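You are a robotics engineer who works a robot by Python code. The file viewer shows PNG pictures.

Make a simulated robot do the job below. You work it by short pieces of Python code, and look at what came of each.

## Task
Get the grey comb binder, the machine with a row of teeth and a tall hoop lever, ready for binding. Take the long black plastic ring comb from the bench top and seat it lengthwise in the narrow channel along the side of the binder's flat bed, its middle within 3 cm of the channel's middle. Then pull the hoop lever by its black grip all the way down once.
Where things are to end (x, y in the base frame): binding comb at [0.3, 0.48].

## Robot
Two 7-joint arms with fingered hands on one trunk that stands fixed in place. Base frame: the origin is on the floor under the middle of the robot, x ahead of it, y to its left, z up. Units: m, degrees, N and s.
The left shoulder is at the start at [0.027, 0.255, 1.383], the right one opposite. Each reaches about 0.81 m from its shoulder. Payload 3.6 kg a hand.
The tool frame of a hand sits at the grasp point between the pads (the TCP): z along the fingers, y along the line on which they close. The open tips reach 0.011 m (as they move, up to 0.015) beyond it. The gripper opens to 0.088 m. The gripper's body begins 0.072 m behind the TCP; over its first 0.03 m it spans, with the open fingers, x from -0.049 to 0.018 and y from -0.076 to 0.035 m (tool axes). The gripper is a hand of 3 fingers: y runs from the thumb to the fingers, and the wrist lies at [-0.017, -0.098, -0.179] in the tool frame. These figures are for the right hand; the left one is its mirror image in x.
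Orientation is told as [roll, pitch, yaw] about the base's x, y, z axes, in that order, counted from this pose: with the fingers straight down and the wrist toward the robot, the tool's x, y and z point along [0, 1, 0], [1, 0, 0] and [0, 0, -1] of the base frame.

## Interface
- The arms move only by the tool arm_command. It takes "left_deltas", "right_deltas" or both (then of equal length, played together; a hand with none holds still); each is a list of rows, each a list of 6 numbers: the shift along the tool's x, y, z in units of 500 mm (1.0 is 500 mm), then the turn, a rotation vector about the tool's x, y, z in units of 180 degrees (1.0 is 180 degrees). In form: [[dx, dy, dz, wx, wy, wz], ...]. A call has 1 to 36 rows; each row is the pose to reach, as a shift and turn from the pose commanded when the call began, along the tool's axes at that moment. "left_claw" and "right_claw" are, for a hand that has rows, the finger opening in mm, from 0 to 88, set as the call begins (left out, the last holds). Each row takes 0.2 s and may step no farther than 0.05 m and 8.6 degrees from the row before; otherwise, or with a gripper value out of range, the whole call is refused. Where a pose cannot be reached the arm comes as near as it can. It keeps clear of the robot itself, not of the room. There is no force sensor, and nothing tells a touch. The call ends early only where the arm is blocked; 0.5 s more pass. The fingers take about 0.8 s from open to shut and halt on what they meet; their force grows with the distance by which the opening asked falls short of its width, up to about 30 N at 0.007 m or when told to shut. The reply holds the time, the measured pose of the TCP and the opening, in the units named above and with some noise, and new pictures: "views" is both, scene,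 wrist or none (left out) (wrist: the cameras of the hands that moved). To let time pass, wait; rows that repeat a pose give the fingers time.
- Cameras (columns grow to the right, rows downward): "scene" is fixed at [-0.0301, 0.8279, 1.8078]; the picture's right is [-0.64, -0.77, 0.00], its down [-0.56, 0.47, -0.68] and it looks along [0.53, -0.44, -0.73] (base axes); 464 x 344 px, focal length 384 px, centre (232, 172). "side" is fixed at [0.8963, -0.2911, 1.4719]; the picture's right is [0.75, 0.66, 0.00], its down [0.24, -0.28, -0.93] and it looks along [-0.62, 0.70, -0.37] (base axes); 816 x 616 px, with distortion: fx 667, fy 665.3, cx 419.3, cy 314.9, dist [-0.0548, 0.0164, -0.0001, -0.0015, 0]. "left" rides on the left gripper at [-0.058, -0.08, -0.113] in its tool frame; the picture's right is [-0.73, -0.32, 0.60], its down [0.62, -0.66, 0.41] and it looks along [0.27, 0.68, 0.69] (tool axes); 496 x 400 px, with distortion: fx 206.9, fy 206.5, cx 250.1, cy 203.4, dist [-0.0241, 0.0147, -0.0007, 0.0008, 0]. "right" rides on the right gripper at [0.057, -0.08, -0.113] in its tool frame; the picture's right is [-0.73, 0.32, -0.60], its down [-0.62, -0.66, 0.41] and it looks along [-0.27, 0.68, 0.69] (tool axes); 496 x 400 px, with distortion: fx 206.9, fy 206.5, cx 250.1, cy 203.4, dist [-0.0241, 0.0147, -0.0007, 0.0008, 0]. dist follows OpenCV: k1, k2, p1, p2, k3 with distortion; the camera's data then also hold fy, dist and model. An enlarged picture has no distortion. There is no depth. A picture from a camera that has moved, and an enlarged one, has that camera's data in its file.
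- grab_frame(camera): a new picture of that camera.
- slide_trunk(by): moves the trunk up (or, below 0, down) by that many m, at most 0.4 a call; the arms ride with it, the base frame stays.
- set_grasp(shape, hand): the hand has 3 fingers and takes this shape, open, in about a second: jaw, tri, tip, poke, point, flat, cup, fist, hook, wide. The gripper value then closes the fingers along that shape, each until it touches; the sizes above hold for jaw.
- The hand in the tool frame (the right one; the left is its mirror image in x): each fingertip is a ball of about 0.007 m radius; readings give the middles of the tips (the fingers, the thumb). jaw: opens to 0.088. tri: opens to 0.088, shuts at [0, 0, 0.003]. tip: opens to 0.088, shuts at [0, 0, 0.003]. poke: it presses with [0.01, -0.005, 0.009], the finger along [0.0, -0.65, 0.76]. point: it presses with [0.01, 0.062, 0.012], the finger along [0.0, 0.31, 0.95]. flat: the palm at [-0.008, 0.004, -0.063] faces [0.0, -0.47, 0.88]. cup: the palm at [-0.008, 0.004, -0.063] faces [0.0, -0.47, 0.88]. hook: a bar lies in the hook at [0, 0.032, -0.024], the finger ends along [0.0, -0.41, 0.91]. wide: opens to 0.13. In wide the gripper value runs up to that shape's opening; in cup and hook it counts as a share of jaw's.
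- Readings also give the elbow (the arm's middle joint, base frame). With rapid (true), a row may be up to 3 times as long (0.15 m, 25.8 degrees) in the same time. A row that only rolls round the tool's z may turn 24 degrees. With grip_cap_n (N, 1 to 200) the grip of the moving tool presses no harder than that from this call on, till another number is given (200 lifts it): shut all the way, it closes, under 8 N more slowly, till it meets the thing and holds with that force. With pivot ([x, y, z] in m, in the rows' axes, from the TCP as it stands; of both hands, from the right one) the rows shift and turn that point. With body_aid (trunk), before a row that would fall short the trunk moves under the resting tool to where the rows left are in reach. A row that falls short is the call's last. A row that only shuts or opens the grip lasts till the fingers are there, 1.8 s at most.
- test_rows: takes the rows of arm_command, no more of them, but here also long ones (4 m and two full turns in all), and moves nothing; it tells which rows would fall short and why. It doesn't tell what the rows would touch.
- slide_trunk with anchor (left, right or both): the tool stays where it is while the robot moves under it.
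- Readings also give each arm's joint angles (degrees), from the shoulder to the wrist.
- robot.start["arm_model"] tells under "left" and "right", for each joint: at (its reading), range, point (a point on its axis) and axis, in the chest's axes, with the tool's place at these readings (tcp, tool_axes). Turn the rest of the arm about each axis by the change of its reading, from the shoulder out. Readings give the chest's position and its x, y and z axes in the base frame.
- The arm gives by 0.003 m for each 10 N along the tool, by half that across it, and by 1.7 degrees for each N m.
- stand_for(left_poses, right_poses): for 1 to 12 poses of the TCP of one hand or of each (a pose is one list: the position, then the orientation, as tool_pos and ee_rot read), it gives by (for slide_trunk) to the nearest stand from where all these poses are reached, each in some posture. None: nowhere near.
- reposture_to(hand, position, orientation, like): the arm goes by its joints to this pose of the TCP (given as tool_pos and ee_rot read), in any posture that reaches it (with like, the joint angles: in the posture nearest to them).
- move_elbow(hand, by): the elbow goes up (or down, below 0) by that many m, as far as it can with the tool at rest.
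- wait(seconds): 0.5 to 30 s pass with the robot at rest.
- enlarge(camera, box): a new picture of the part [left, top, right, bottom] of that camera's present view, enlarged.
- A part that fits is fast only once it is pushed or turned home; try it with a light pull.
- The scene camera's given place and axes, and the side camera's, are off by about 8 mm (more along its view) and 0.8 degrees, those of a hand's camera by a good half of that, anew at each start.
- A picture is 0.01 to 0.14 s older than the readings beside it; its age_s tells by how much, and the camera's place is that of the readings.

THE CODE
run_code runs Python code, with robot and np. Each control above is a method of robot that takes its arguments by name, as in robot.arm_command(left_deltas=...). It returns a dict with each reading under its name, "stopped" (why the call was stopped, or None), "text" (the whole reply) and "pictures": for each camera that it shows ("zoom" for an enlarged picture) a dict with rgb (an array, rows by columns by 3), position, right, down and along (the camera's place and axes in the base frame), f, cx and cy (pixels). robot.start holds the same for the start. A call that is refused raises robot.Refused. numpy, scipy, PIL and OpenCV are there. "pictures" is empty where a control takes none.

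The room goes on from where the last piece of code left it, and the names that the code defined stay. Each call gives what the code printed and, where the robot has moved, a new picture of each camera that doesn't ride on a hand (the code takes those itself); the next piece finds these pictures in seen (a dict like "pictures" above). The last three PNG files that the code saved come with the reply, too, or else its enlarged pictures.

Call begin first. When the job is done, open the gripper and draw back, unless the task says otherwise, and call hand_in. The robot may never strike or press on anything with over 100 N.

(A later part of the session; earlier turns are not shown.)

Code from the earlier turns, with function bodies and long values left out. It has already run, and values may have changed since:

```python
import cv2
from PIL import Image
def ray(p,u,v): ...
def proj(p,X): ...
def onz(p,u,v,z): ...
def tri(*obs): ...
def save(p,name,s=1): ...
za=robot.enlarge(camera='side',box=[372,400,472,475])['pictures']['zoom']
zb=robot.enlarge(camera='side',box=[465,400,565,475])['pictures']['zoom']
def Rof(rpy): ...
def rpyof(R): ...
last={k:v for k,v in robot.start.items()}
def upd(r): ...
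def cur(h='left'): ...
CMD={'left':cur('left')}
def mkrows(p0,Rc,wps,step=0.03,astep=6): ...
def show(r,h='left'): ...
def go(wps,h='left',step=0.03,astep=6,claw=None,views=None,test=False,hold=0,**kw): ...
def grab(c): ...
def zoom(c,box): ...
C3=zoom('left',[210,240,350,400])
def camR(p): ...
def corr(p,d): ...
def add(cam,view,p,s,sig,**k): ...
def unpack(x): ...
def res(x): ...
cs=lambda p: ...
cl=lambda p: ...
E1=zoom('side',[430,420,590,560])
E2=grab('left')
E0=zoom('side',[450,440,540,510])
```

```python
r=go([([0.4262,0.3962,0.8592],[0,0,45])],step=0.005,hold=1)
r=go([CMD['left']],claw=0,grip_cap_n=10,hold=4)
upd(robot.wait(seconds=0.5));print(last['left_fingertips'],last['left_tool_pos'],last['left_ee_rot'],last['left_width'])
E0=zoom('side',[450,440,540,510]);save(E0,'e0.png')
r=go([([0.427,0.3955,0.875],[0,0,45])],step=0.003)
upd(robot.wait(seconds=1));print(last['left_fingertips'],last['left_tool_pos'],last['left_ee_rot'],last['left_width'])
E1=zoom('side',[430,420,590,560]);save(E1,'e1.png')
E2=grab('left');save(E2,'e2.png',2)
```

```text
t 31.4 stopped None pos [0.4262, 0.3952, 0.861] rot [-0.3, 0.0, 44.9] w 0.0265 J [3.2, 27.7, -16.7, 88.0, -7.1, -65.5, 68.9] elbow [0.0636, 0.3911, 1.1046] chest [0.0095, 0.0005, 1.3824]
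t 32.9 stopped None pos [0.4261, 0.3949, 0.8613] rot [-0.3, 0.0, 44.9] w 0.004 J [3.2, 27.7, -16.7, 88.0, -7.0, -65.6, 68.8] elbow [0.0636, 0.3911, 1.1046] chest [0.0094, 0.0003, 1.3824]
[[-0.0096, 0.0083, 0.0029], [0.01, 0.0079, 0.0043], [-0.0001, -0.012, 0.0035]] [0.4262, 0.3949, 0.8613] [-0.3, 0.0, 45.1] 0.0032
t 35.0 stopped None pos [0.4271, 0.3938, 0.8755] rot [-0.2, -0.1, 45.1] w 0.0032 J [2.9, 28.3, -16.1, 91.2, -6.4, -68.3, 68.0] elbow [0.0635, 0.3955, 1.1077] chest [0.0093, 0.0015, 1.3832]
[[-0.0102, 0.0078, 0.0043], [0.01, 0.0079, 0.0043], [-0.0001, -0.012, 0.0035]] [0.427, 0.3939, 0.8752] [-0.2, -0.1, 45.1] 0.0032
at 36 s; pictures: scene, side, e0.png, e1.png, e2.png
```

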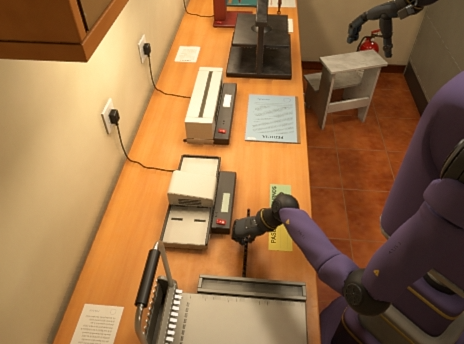

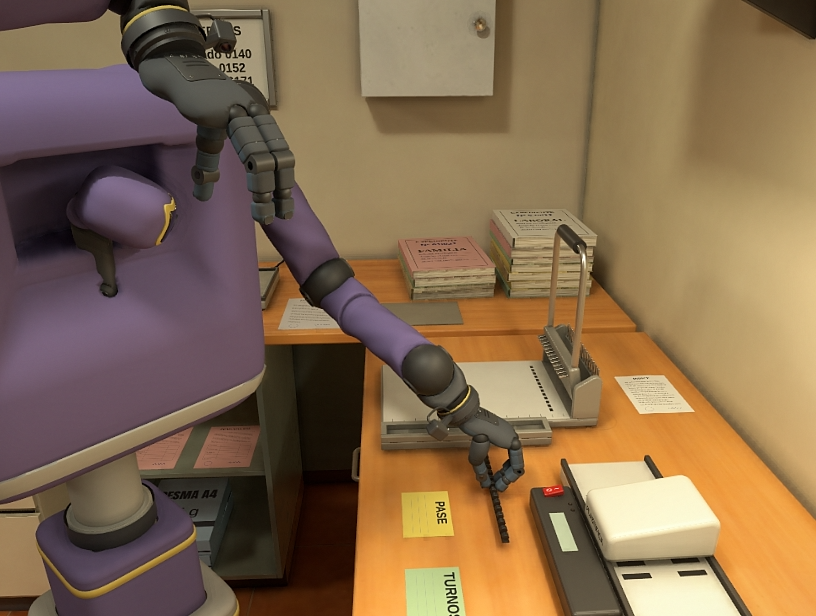

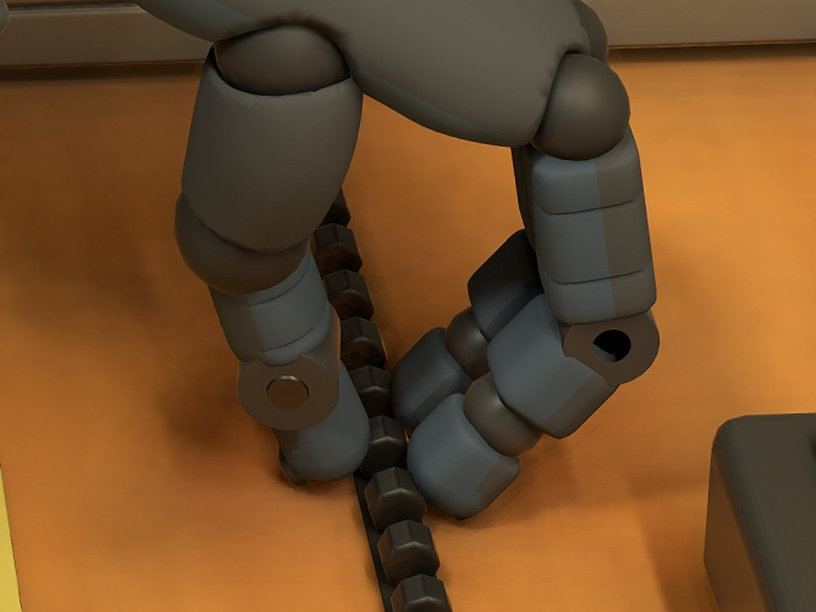

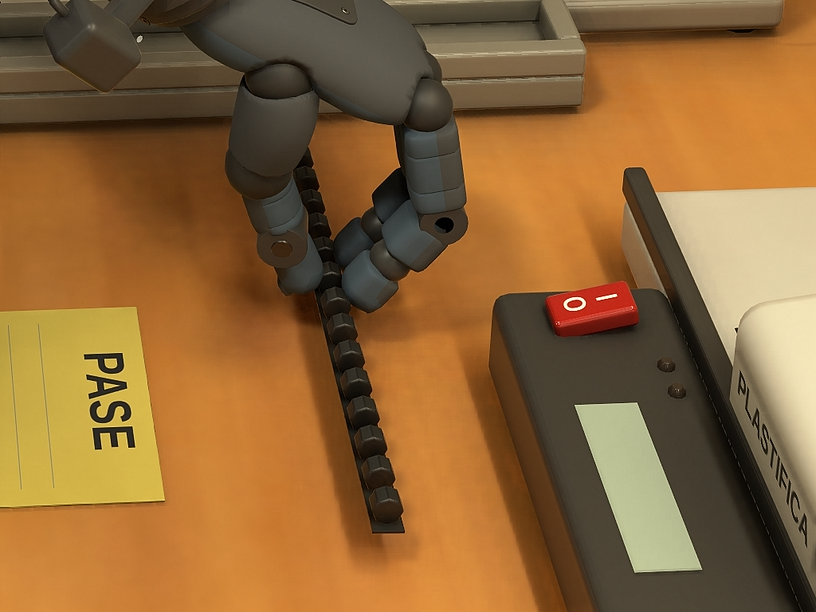

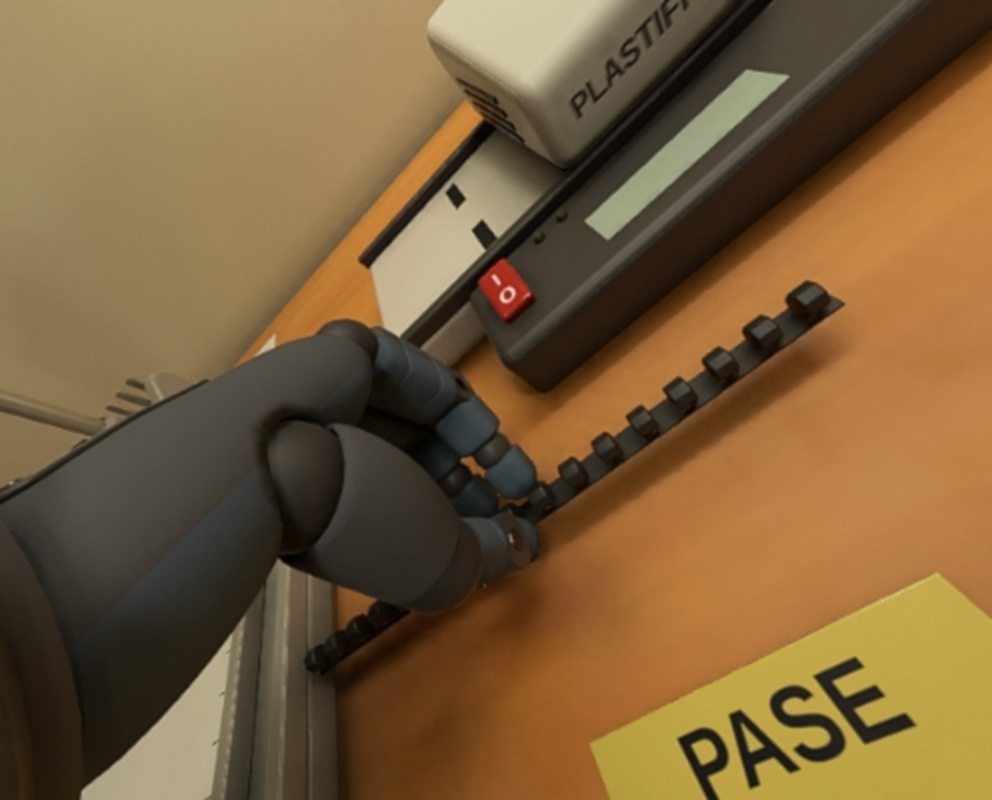

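```python
p,R=cur()
r1=tri((cs(E1),385,502),(cl(E2),808/2,300/2));print(r1,R.T@(r1[0]-p))
Eh=E2
r=go([([0.427,0.3955,0.925],[0,0,45])],step=0.008)
print(r['left_fingertips'])
if r['left_fingertips'][0][1]-r['left_fingertips'][2][1]>0.016:
    r=go([([0.307,0.483,0.925],[0,0,-45])],step=0.01,astep=3)
upd(robot.wait(seconds=1));print(last['left_fingertips'],last['left_tool_pos'],last['left_ee_rot'],last['left_width'])
E1=zoom('side',[370,360,570,470]);save(E1,'e1.png')
E2=grab('left');save(E2,'e2.png',2)
```

```text
(array([0.5042, 0.3117, 0.8728]), [0.0007, 0.0007]) [-0.1127 -0.0037  0.0028]
t 37.9 stopped None pos [0.4268, 0.3943, 0.9273] rot [-0.2, -0.1, 45.1] w 0.0036 J [2.5, 30.6, -13.6, 100.8, -3.1, -76.8, 65.1] elbow [0.0639, 0.4045, 1.1135] chest [0.0092, 0.0015, 1.3832]
[[-0.0102, 0.007, 0.0027], [0.0094, 0.0075, 0.0032], [-0.0001, -0.012, 0.0035]]
t 44.5 stopped None pos [0.3073, 0.4822, 0.926] rot [0.2, -0.2, -45.0] w 0.0038 J [-13.2, 78.4, -27.6, 89.6, 128.0, -28.0, -81.5] elbow [0.03, 0.5585, 1.3039] chest [0.0103, 0.0016, 1.3812]
[[-0.0102, 0.007, 0.0027], [0.0094, 0.0075, 0.0032], [-0.0001, -0.012, 0.0035]] [0.3076, 0.4824, 0.9265] [0.1, -0.1, -44.9] 0.0038
at 45 s; pictures: scene, side, e1.png, e2.png
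```

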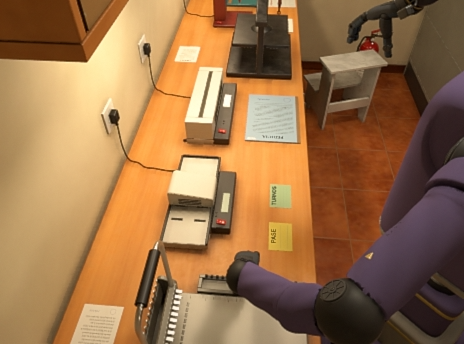

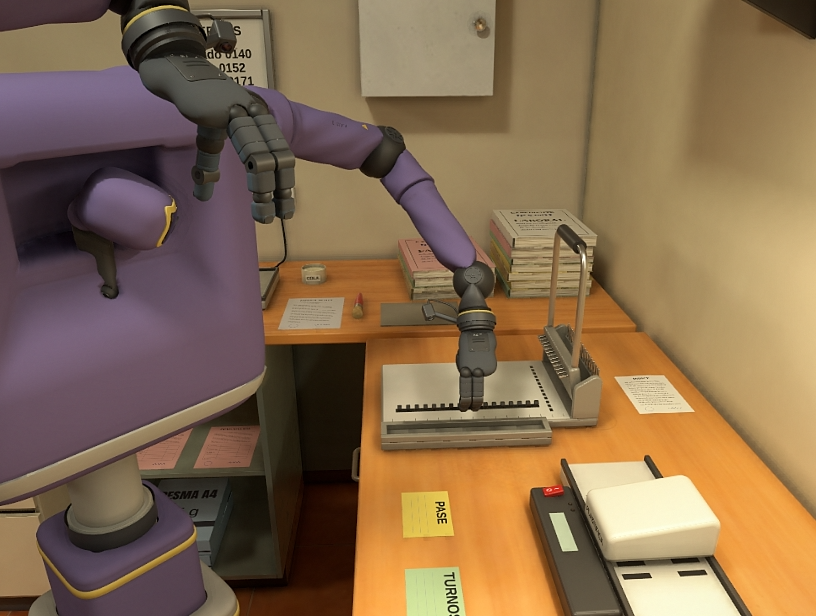

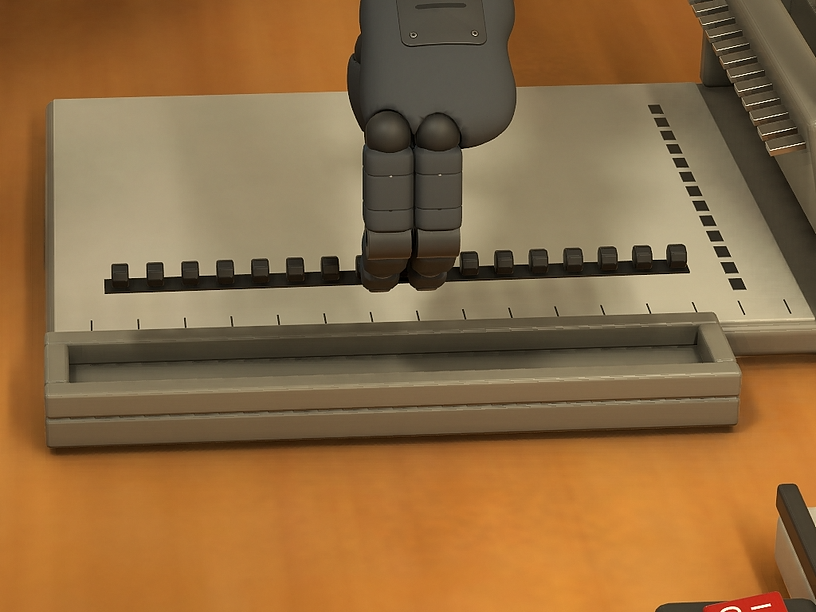

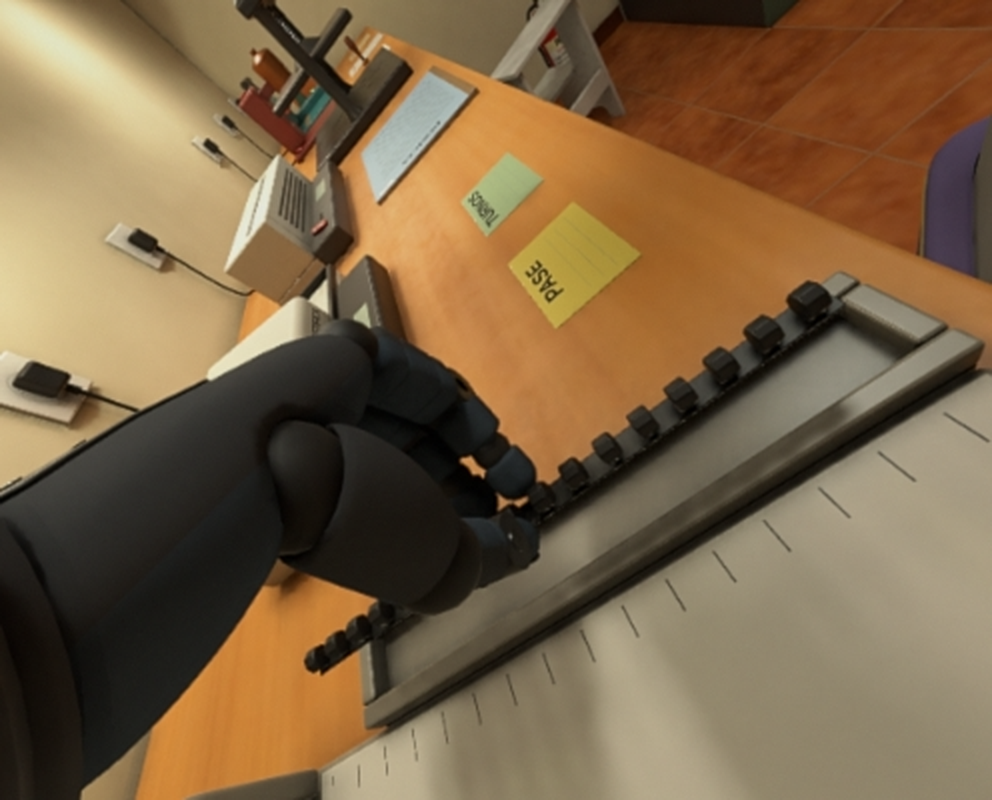

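```python
U=np.array([1,1,0])/2**.5;Vv=np.array([-1,1,0])/2**.5
B=np.stack([U,Vv,[0,0,1]])
uv=lambda X:B@X
xy=lambda u,v,z:B.T@np.array([u,v,z])
a=tri((cs(E1),120,272),(cl(E2),808/2,300/2));b=tri((cs(E1),677,254),(cl(E2),316/2,659/2))
print(uv(a[0]),a[1],uv(b[0]),b[1],'tcp',uv(cur()[0]))
for c in [(za,122,205),(za,124,278),(zb,657,236),(zb,622,163)]: print(uv(onz(cs(c[0]),c[1],c[2],.8815)))
print('wrist corners',uv(onz(cl(E2),843/2,299/2,.8815)),uv(onz(cl(E2),916/2,346/2,.8815)))
# depth of channel
o,d=ray(cs(za),124,241);t=(0.1395-Vv@o)/(Vv@d);print('floor',uv(o+t*d))
```

```text
[0.4444 0.128  0.9222] [0.0002, 0.0002] [0.6726 0.1274 0.9236] [0.0002, 0.0002] tcp [0.5586 0.1236 0.9265]
[0.4224 0.1393 0.8815]
[0.4226 0.111  0.8815]
[0.6878 0.1112 0.8815]
[0.6872 0.1405 0.8815]
wrist corners [0.421  0.1119 0.8815] [0.4227 0.1402 0.8815]
floor [0.4227 0.1395 0.8727]
at 45 s; pictures: none, as the robot has not moved
```

```python
r=go([(xy(0.555,0.1236,0.905),[0,0,-45])],step=0.005)
r=go([(xy(0.555,0.1236,0.889),[0,0,-45])],step=0.003,hold=2)
print(uv(cur()[0]),last['left_fingertips'])
E1=zoom('side',[370,380,570,470]);save(E1,'e1.png')
E2=grab('left');save(E2,'e2.png',2)
E3=zoom('side',[440,400,505,450]);save(E3,'e3.png')
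```

```text
t 46.7 stopped None pos [0.3051, 0.4794, 0.9069] rot [0.0, -0.1, -44.9] w 0.0038 J [-11.2, 74.6, -28.9, 86.8, 124.9, -28.8, -81.5] elbow [0.0296, 0.5516, 1.2834] chest [0.0103, 0.0016, 1.3812]
t 48.4 stopped None pos [0.3051, 0.4789, 0.8916] rot [0.1, 0.0, -44.9] w 0.0039 J [-9.7, 71.7, -29.6, 84.1, 123.2, -29.8, -82.3] elbow [0.0334, 0.5476, 1.2629] chest [0.01, 0.0012, 1.3813]
[0.5544 0.1229 0.8916] [[-0.0102, 0.007, 0.0027], [0.0094, 0.0075, 0.0032], [-0.0001, -0.012, 0.0035]]
at 48 s; pictures: scene, side, e1.png, e2.png, e3.png
```

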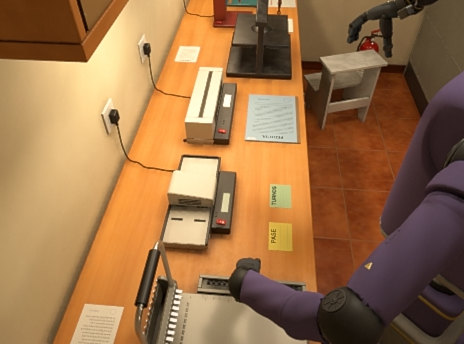

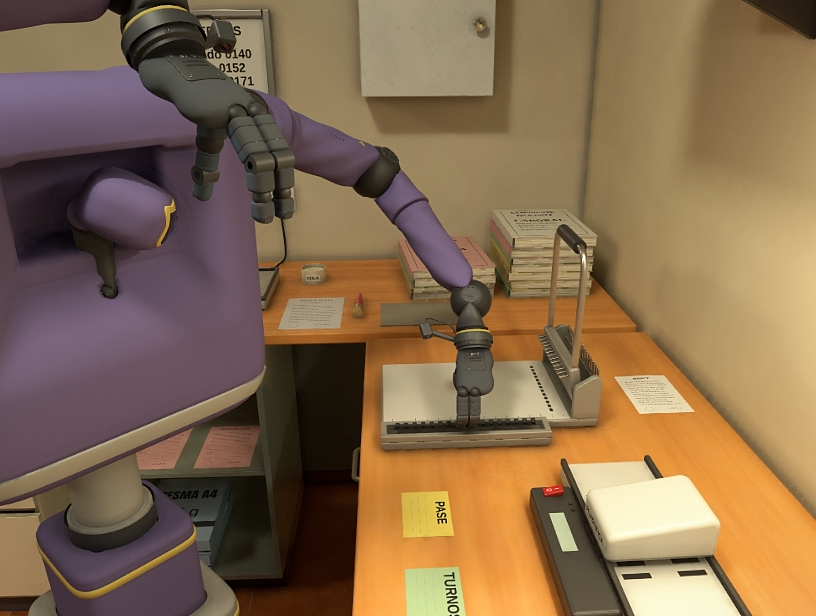

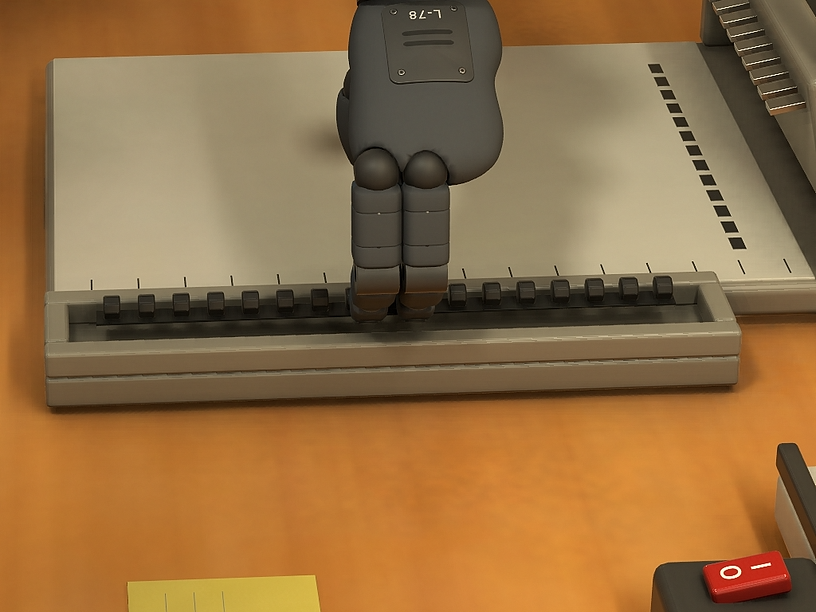

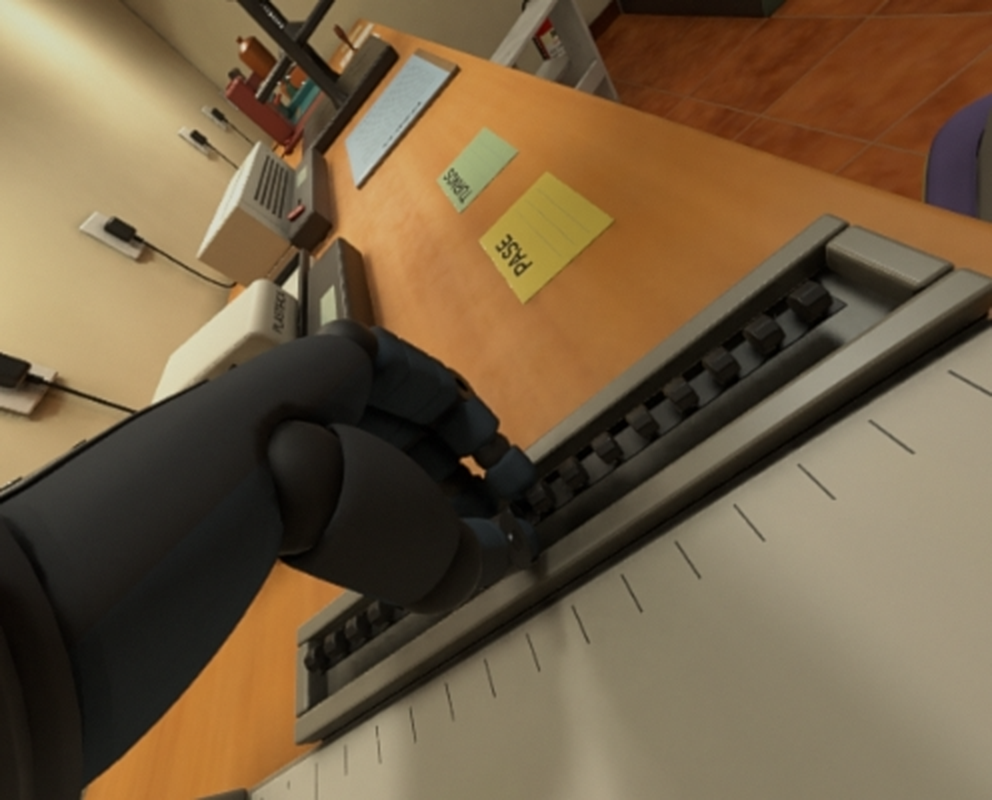

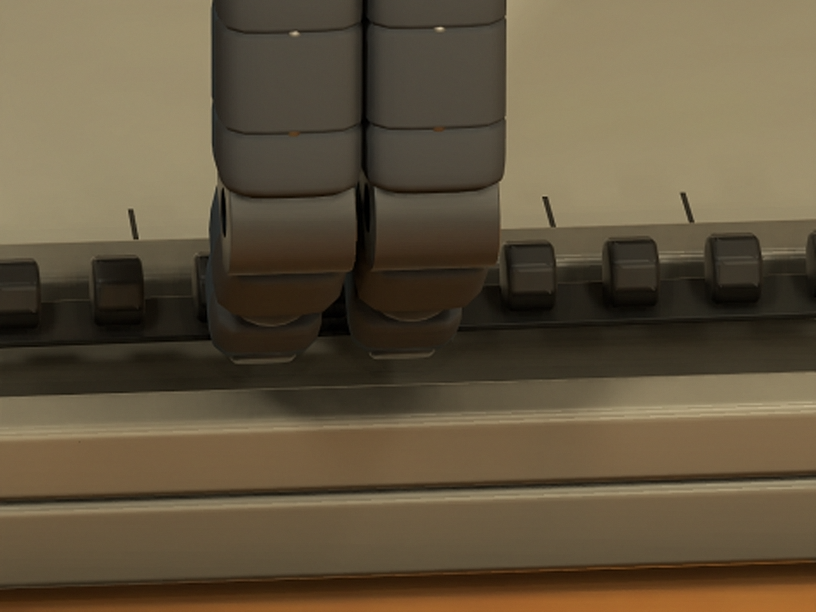

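```python
r=go([(xy(0.555,0.1228,0.8865),[0,0,-45])],step=0.002,hold=2)
print(uv(cur()[0]),last['left_fingertips'])
r=go([CMD['left']],claw=15,hold=4)
print(uv(cur()[0]),last['left_fingertips'])
E3=zoom('side',[370,380,570,470]);save(E3,'e3.png')
r=go([(xy(0.555,0.1228,0.90),[0,0,-45])],step=0.004)
r=go([(xy(0.555,0.1228,0.96),[0,0,-45])],step=0.015,claw=40)
E1=zoom('side',[370,380,570,470]);save(E1,'e1.png')
E2=grab('left');save(E2,'e2.png',2)
```

```text
t 49.3 stopped None pos [0.3055, 0.4783, 0.893] rot [0.1, 0.2, -44.9] w 0.0041 J [-9.0, 71.6, -30.0, 83.8, 122.5, -30.1, -81.7] elbow [0.0328, 0.5457, 1.2658] chest [0.0095, 0.0005, 1.3808]
OFF 0.006573958187819538 0.2448776644952712 t: 49.3
left_tool_pos: [0.3055, 0.4783, 0.893]
left_ee_rot: [0.1, 0.2, -44.9]
left_width: 0.0041
left_shape: jaw
left_fingertips: [[-0.0102, 0.007, 0.0027], [0.0094, 0.0075, 0.0032], [-0.0002, -0.0145, 0.0021]]
left_joint angles: [-9.0, 71.6, -30.0, 83.8, 122.5, -30.1, -81.7]
left_elbow: [0.0328, 0.5457, 1.2658]
right_tool_pos: [0.4126, 0.0151, 1.3577]
right_ee_rot: [0.0, 0.1, 0.0]
right_width: 0.0877
right_shape: jaw
right_fingertips: [[0.0096, 0.0508, 0.0024], [-0.0107, 0.0511, 0.0037], [-0.0004, -0.0515, 0.0008]]
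right_joint angles: [110.8, 11.3, -81.0, 104.7, -105.0, 99.4, -89.2]
right_elbow: [0.316, -0.2865, 1.4914]
left joints allow a turn about the tool's z of: [140.0, -20.0]
trunk travel left (down, up): [-0.525, 0.232]
chest position: [0.0095, 0.0005, 1.3808]
chest axes: [[0.9998, 0.0, -0.019], [-0.0001, 1.0, -0.0007], [0.019, 0.0007, 0.9998]]
[0.5542 0.1222 0.893 ] [[-0.0102, 0.007, 0.0027], [0.0094, 0.0075, 0.0032], [-0.0002, -0.0145, 0.0021]]
t 51.3 stopped None pos [0.3087, 0.4765, 0.8916] rot [0.1, 0.0, -44.8] w 0.0168 J [-8.9, 71.3, -29.9, 83.7, 122.6, -30.0, -81.9] elbow [0.0331, 0.5423, 1.2634] chest [0.0094, 0.0007, 1.3801]
[0.5552 0.1187 0.8916] [[-0.0086, 0.0131, 0.0022], [0.0092, 0.0138, 0.0032], [0.0004, -0.0184, 0.0019]]
t 52.2 stopped None pos [0.3062, 0.4792, 0.8942] rot [0.1, 0.0, -45.0] w 0.0173 J [-8.3, 72.3, -31.6, 83.9, 124.7, -29.4, -83.2] elbow [0.0327, 0.5471, 1.2722] chest [0.0104, 0.0015, 1.3842]
t 53.6 stopped None pos [0.3046, 0.4786, 0.9545] rot [0.0, -0.1, -44.9] w 0.0393 J [-17.7, 85.3, -26.0, 95.1, 134.9, -24.5, -82.8] elbow [0.0388, 0.5658, 1.338] chest [0.0105, 0.0018, 1.384]
at 54 s; pictures: scene, side, e3.png, e1.png, e2.png
```

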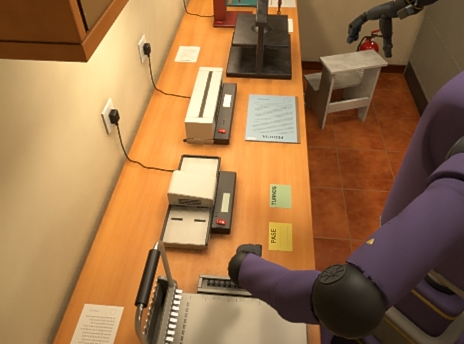

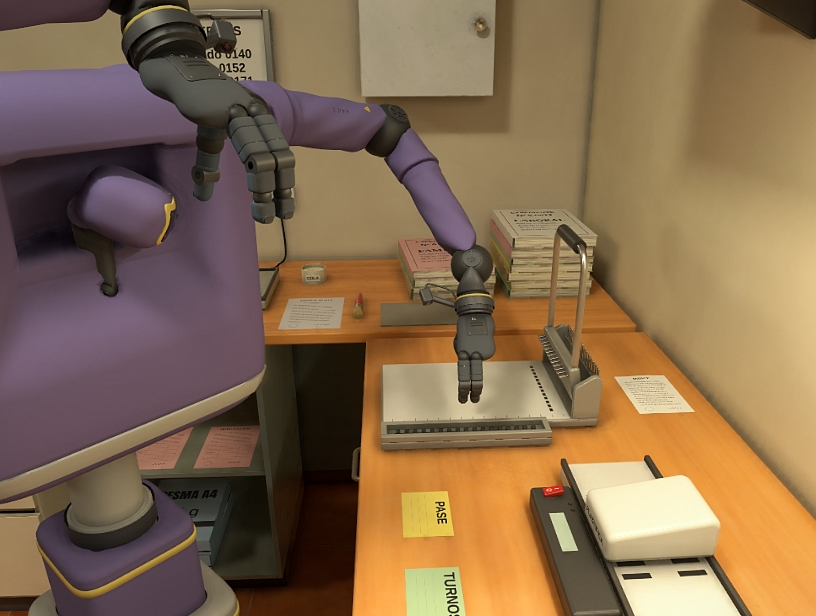

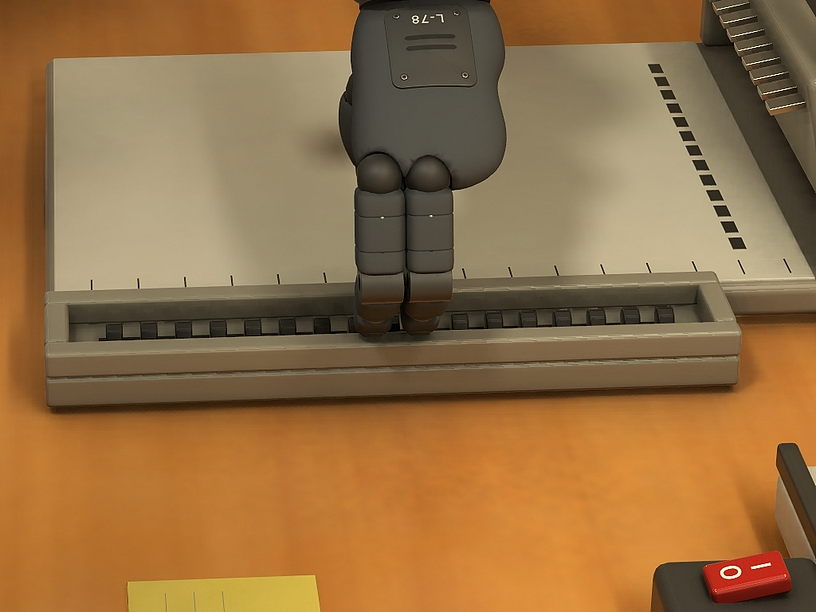

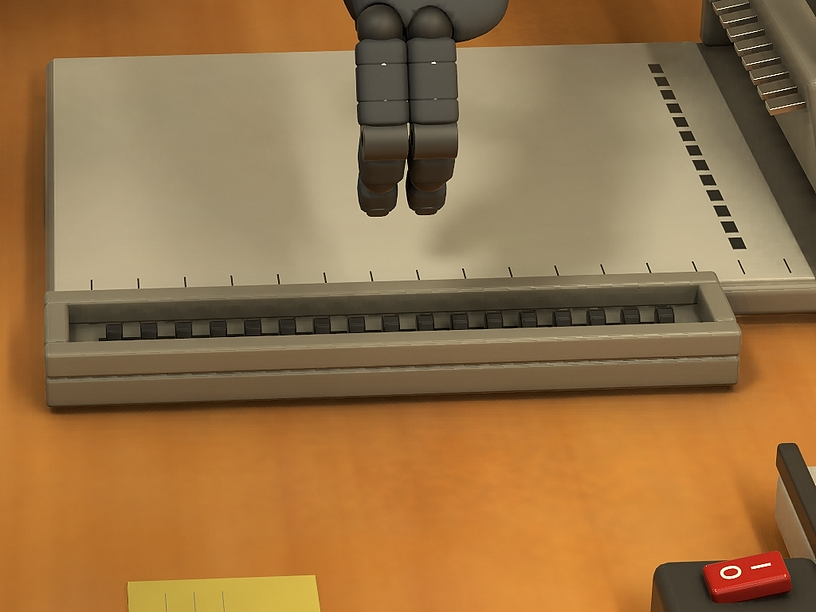

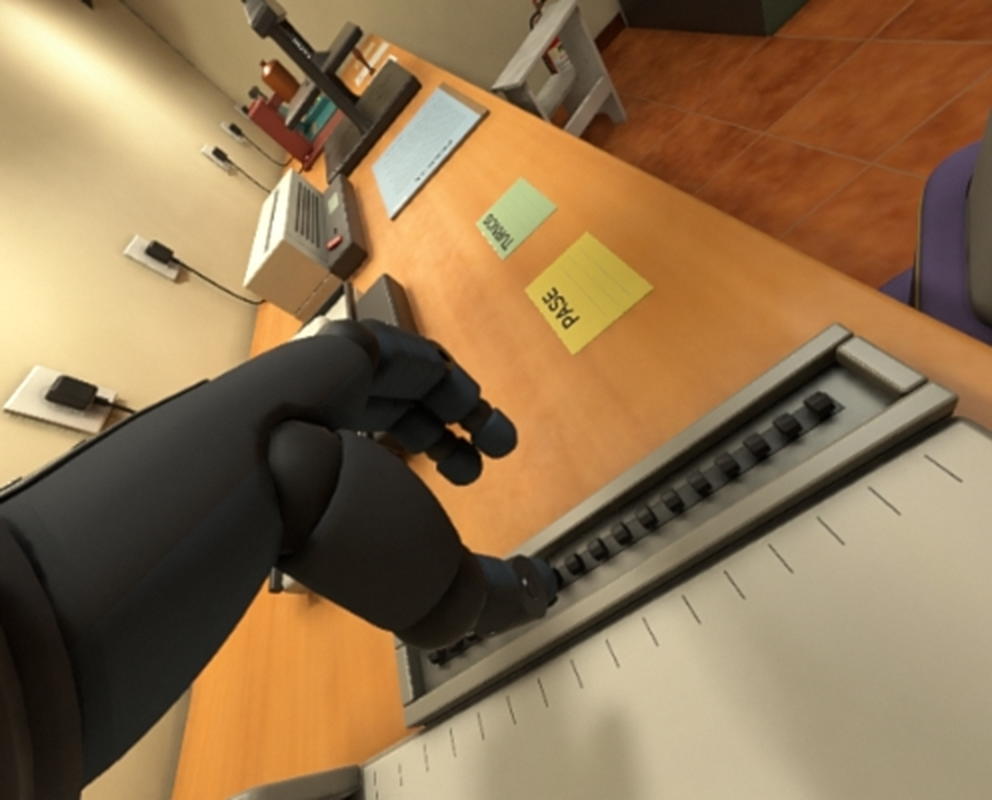

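```python
print('comb',uv(tri((cs(E1),114,332),(cl(E2),820/2,404/2))[0]),uv(tri((cs(E1),665,315),(cl(E2),437/2,657/2))[0]))
CMD['left']=(cur()[0]+np.array([0,0.001,-0.001]),Rof([0,0,-45]))
wp=[(xy(0.555,0.123,1.08),[0,0,-30]),(xy(0.60,0.22,1.20),[0,0,45])]
go(wp,test=True)
r=go(wp,claw=88)
upd(robot.wait(seconds=0.5))
F2=grab('left');save(F2,'f2.png',2)
F1=zoom('scene',[110,224,270,344]);save(F1,'f1.png',2)
```

```text
comb [0.4412 0.1244 0.8772] [0.6696 0.1247 0.8768]
every row is in reach
left fingertips at the last pose, as now bent (base frame): [[0.295, 0.592, 1.198], [0.281, 0.606, 1.198], [0.249, 0.56, 1.198]]
t 59.4 stopped None pos [0.2701, 0.5805, 1.2014] rot [-0.4, -0.1, 44.7] w 0.0804 J [-39.4, 53.1, 63.7, 129.0, 49.7, -92.7, 42.6] elbow [-0.0722, 0.5195, 1.2443] chest [0.0091, 0.002, 1.3823]
at 61 s; pictures: scene, side, f2.png, f1.png
```

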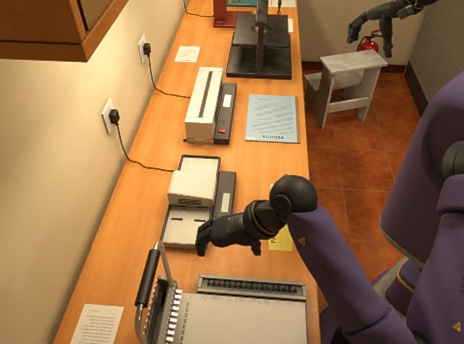

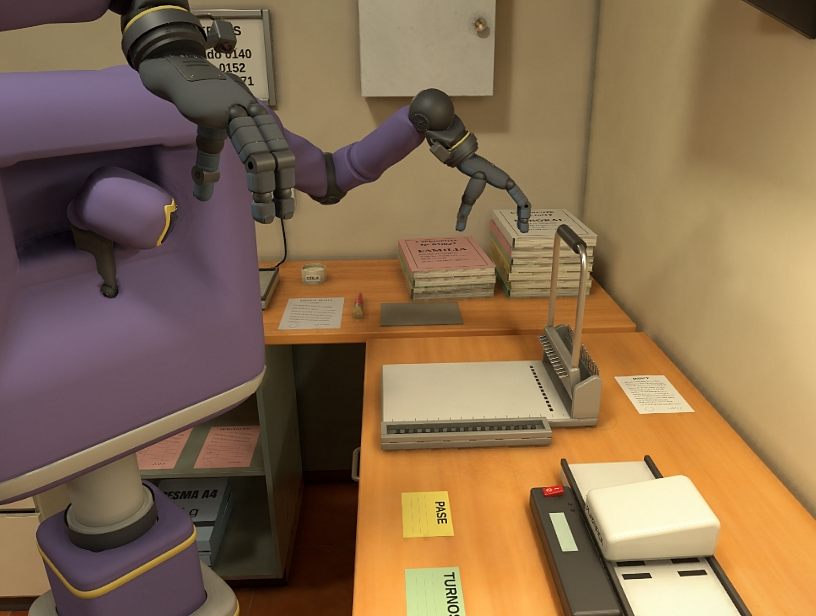

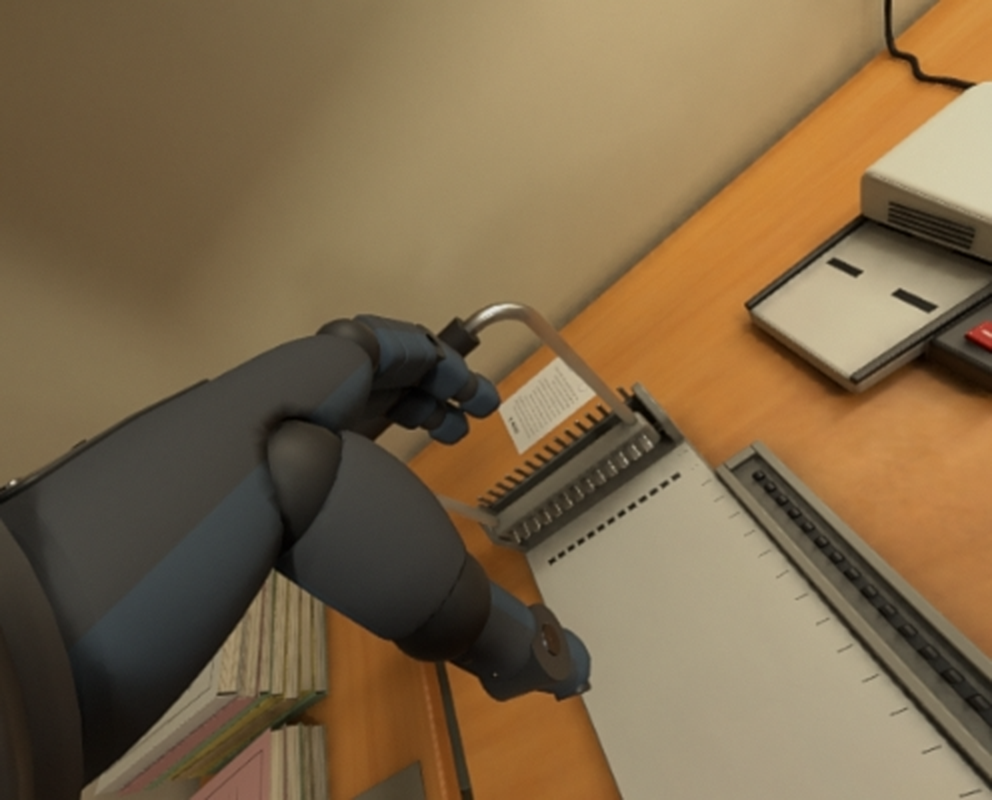

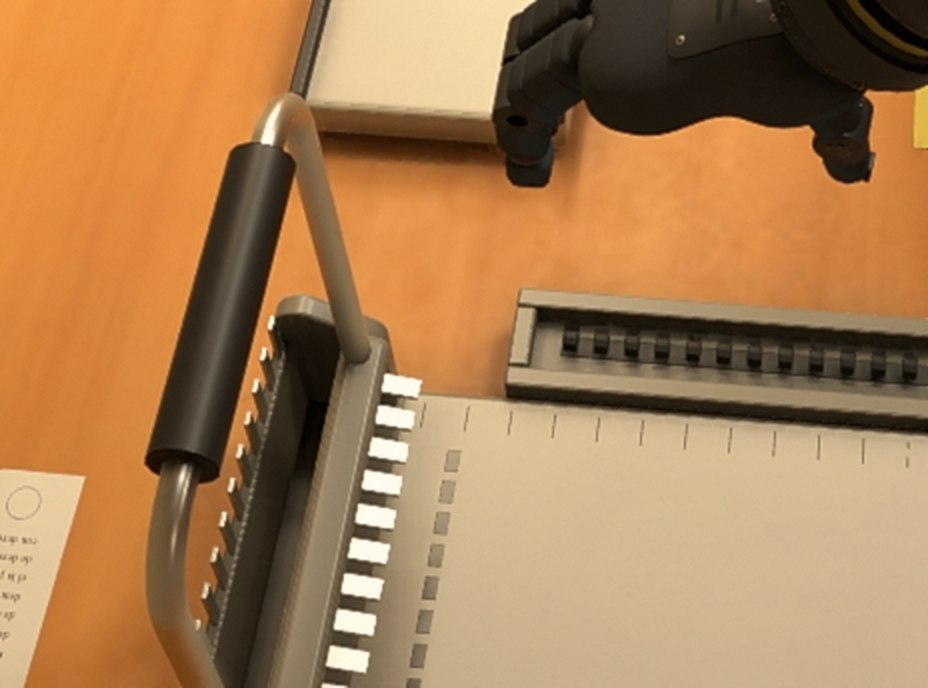

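```python
G1=zoom('left',[205,140,365,290]);save(G1,'g1.png',2)
G2=zoom('side',[510,315,630,435]);save(G2,'g2.png')
G3=zoom('side',[530,210,620,290]);save(G3,'g3.png')
```

```text
at 64 s; pictures: g1.png, g2.png, g3.png
```

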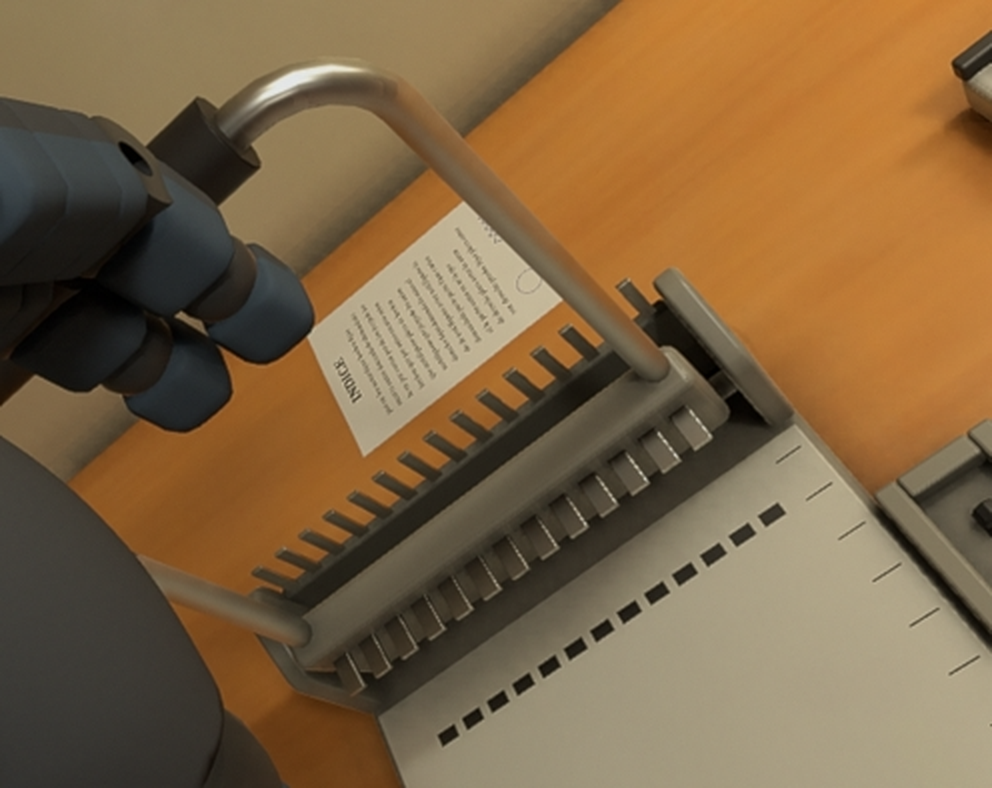

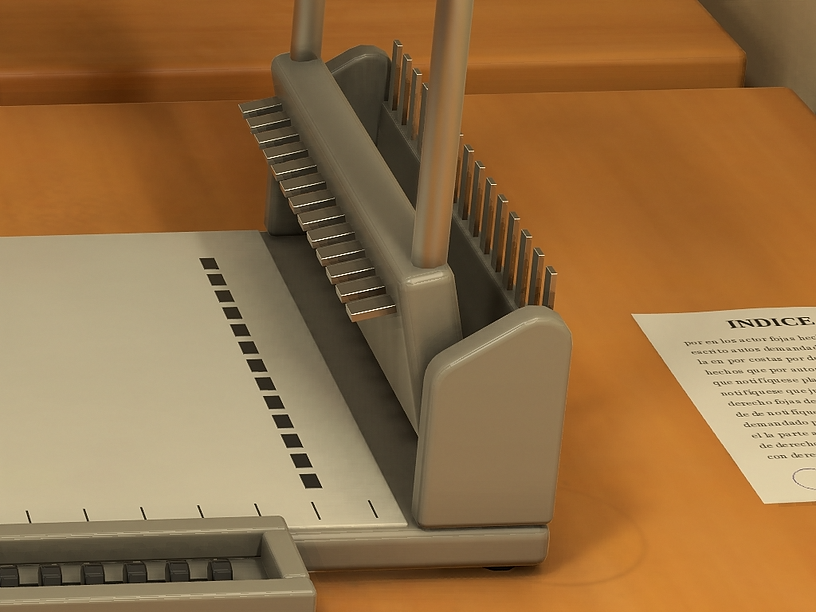

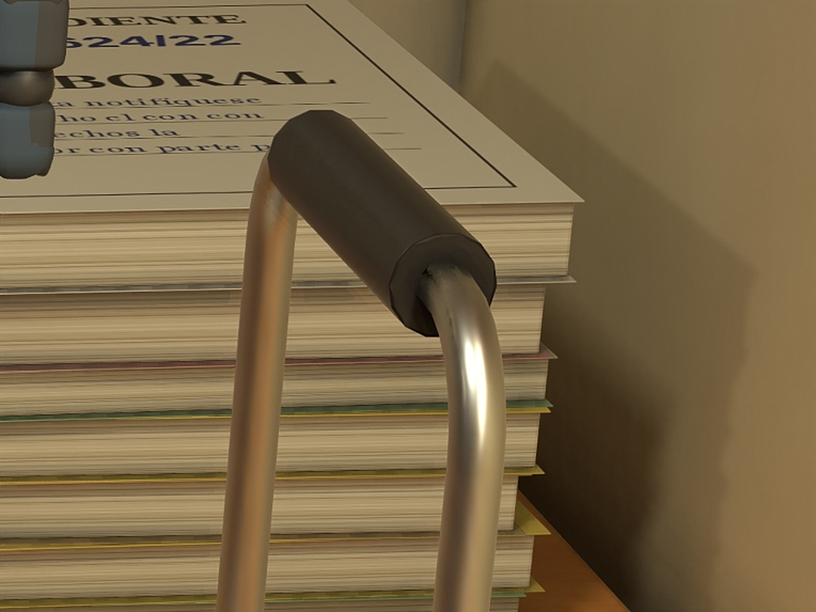

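```python
def T(*o):
    X,e=tri(*o);return uv(X),e
def onplane(p,u,v,ax,val):
    o,d=ray(p,u,v);n=B[ax];t=(val-n@o)/(n@d);return uv(o+t*d)
g=cl(G1)
gn=T((cs(G3),443,286),(g,229/2,134/2));print('grip near',gn)
print('grip far',onplane(cs(G3),320,160,0,gn[0][0]),onplane(cs(G3),320,160,2,gn[0][2]))
print('grip dia',107/G3['f']*np.linalg.norm(xy(*gn[0])-G3['position']))
print('rod near base',T((cs(G2),431,264),(g,650/2,368/2)))
print('rod far base',T((cs(G2),306,58),(g,298/2,633/2)))
print('hole near',T((cs(G2),311,481),(g,772/2,515/2)),'hole far',T((cs(G2),209,263),(g,448/2,737/2)))
print('tooth near tip',T((cs(G2),349,312),(g,702/2,443/2)))
print('bracket foot',T((cs(G2),416,525),(g,785/2,428/2)))
for v in (0.168,0.172,0.176): print('pin',onplane(g,722/2,382/2,1,v),onplane(cl(C3),82/2,742/2,1,v))
print('pin',T((g,722/2,382/2),(cl(C3),82/2,742/2)))
print('rod near top',onplane(cs(G3),463,600,1,0.185),onplane(cs(G2),431,264,1,0.185))
```

```text
grip near (array([0.7491, 0.2151, 1.1651]), [0.0004, 0.0004])
grip far [0.7491 0.3197 1.1668] [0.7508 0.3258 1.1651]
grip dia 0.02427235136954815
rod near base (array([0.7492, 0.1812, 0.9605]), [0.0, 0.0])
rod far base (array([0.7488, 0.3605, 0.9616]), [0.0003, 0.0003])
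hole near (array([0.714 , 0.184 , 0.8753]), [0.0007, 0.0007]) hole far (array([0.7139, 0.3551, 0.876 ]), [0.001, 0.001])
tooth near tip (array([0.7227, 0.1842, 0.9413]), [0.0004, 0.0004])
bracket foot (array([0.7439, 0.158 , 0.8715]), [0.0014, 0.0014])
pin [0.8596 0.168  0.7257] [0.7299 0.168  0.9288]
pin [1.009  0.172  0.4615] [0.7013 0.172  0.9535]
pin [1.1584 0.176  0.1973] [0.6728 0.176  0.9783]
pin (array([0.7582, 0.1647, 0.9046]), [0.0006, 0.0006])
rod near top [0.7507 0.185  1.1033] [0.7504 0.185  0.9587]
at 64 s; pictures: none, as the robot has not moved
```

```python
r=upd(robot.set_grasp(shape='hook',hand='left'));print(r['left_fingertips'],r['left_width'])
H1=zoom('side',[420,120,580,260])
p,R=cur()
im=H1['rgb'].copy()
def draw(im,pic,X,rad,col=(0,255,0)):
    q=proj(pic,X)[0];rr=rad*pic['f']/np.dot(X-pic['position'],pic['along'])
    cv2.circle(im,(int(q[0]),int(q[1])),int(rr),col,1)
draw(im,cs(H1),p+R@np.array([-0.01,0.032,-0.024]),0.012)
draw(im,cs(H1),p,0.002,(255,0,0))
for t in r['left_fingertips']: draw(im,cs(H1),p+R@np.array(t),0.007,(0,0,255))
Image.fromarray(im).save('h1.png')
def Rphi(phi): 
    f=np.radians(phi);Z=np.array([0,0,1.])
    y=np.cos(f)*U+np.sin(f)*Z;z=np.sin(f)*U-np.cos(f)*Z
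    return np.stack([np.cross(y,z),y,z],1)
PIV=np.array([0.750,0.910]);RAD=0.255;VG=0.27
def bar(th,rad=None):
    t=np.radians(th);rad=rad or RAD
    return xy(PIV[0]-rad*np.sin(t),VG,PIV[1]+rad*np.cos(t))
HB=np.array([0,0.032,-0.024])
def hp(th,phi,off=HB,rad=None):
    R=Rphi(phi);return (bar(th,rad)-R@off,R)
for f0,f1 in ((0,0),(10,30),(20,40),(25,25)):
    print(f0,f1)
    go([hp(th,f0+(f1-f0)*th/90) for th in range(0,91,10)],test=True,step=0.05,astep=8)
```

```text
[[-0.0105, 0.0411, 0.0003], [0.0106, 0.0413, -0.0001], [-0.0421, 0.0417, -0.0348]] 0.04
0 0
every row is in reach
left fingertips at the last pose, as now bent (base frame): [[0.174, 0.54, 0.886], [0.16, 0.554, 0.886], [0.196, 0.517, 0.921]]
10 30
every row is in reach
left fingertips at the last pose, as now bent (base frame): [[0.181, 0.548, 0.894], [0.167, 0.562, 0.894], [0.191, 0.513, 0.924]]
20 40
every row is in reach
left fingertips at the last pose, as now bent (base frame): [[0.183, 0.549, 0.898], [0.169, 0.564, 0.898], [0.19, 0.511, 0.925]]
25 25
every row is in reach
left fingertips at the last pose, as now bent (base frame): [[0.18, 0.547, 0.892], [0.166, 0.561, 0.892], [0.192, 0.514, 0.924]]
at 67 s; pictures: scene, side, h1.png
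```

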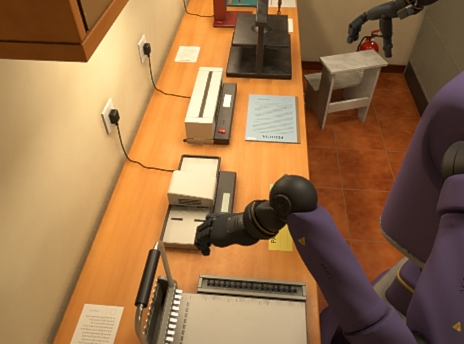

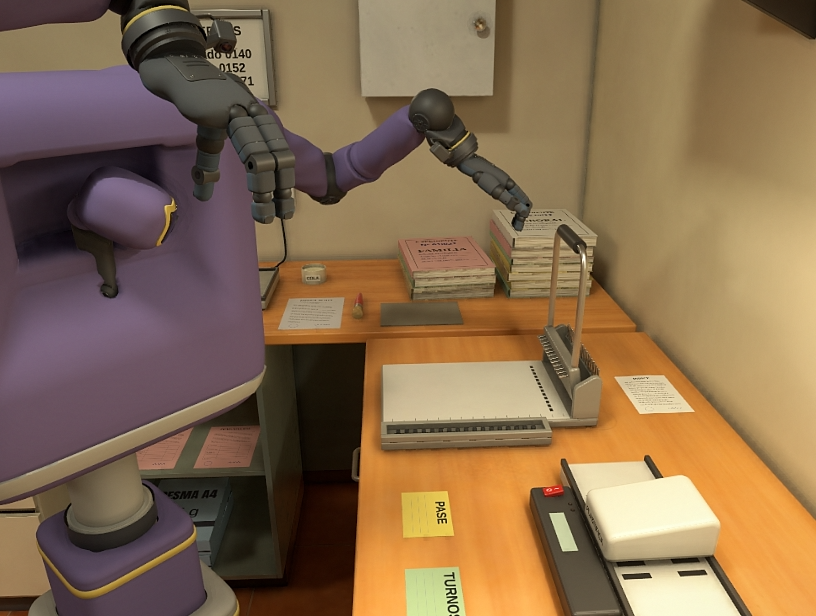

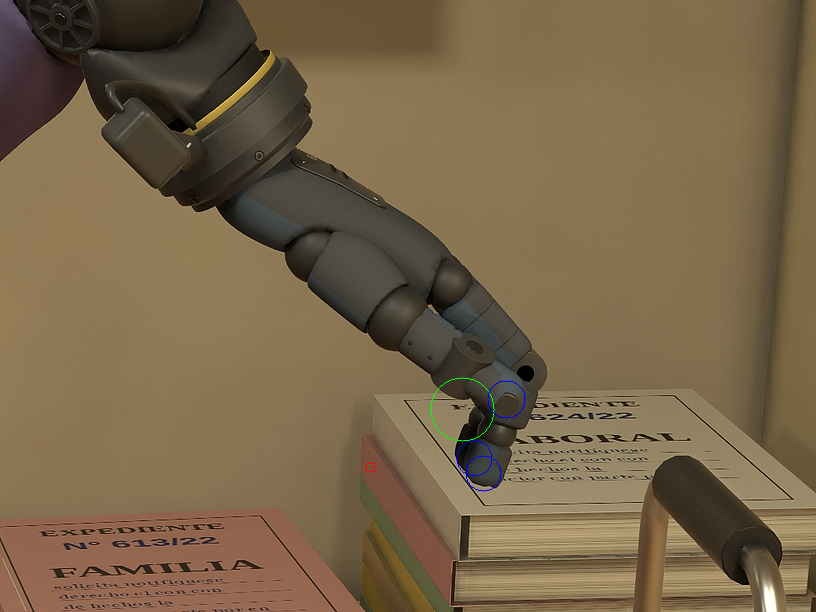

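```python
r=upd(robot.set_grasp(shape='jaw',hand='left'))
JB=np.array([0,0,0.0])
CMD['left']=(cur()[0],Rof([0,0,45]))
go([hp(th,40*th/90,JB) for th in range(0,91,10)],test=True,step=0.05,astep=8)
r=go([(xy(0.62,0.25,1.24),Rphi(0)),(xy(0.749,0.27,1.23),Rphi(0))],claw=60,step=0.02)
upd(robot.wait(seconds=0.5));print(uv(cur()[0]))
F2=grab('left');save(F2,'f2.png',2)
F1=zoom('side',[490,130,650,290]);save(F1,'f1.png')
```

```text
every row is in reach
left fingertips at the last pose, as now bent (base frame): [[0.195, 0.562, 0.939], [0.181, 0.576, 0.939], [0.138, 0.513, 0.876]]
t 70.8 stopped None pos [0.3386, 0.7203, 1.2283] rot [-0.3, 0.0, 45.0] w 0.0609 J [-35.1, 72.8, 58.1, 89.7, 57.7, -77.0, 28.1] elbow [0.0, 0.5629, 1.3186] chest [0.0096, 0.0025, 1.3824]
[0.7488 0.2691 1.2283]
at 71 s; pictures: scene, side, f2.png, f1.png
```

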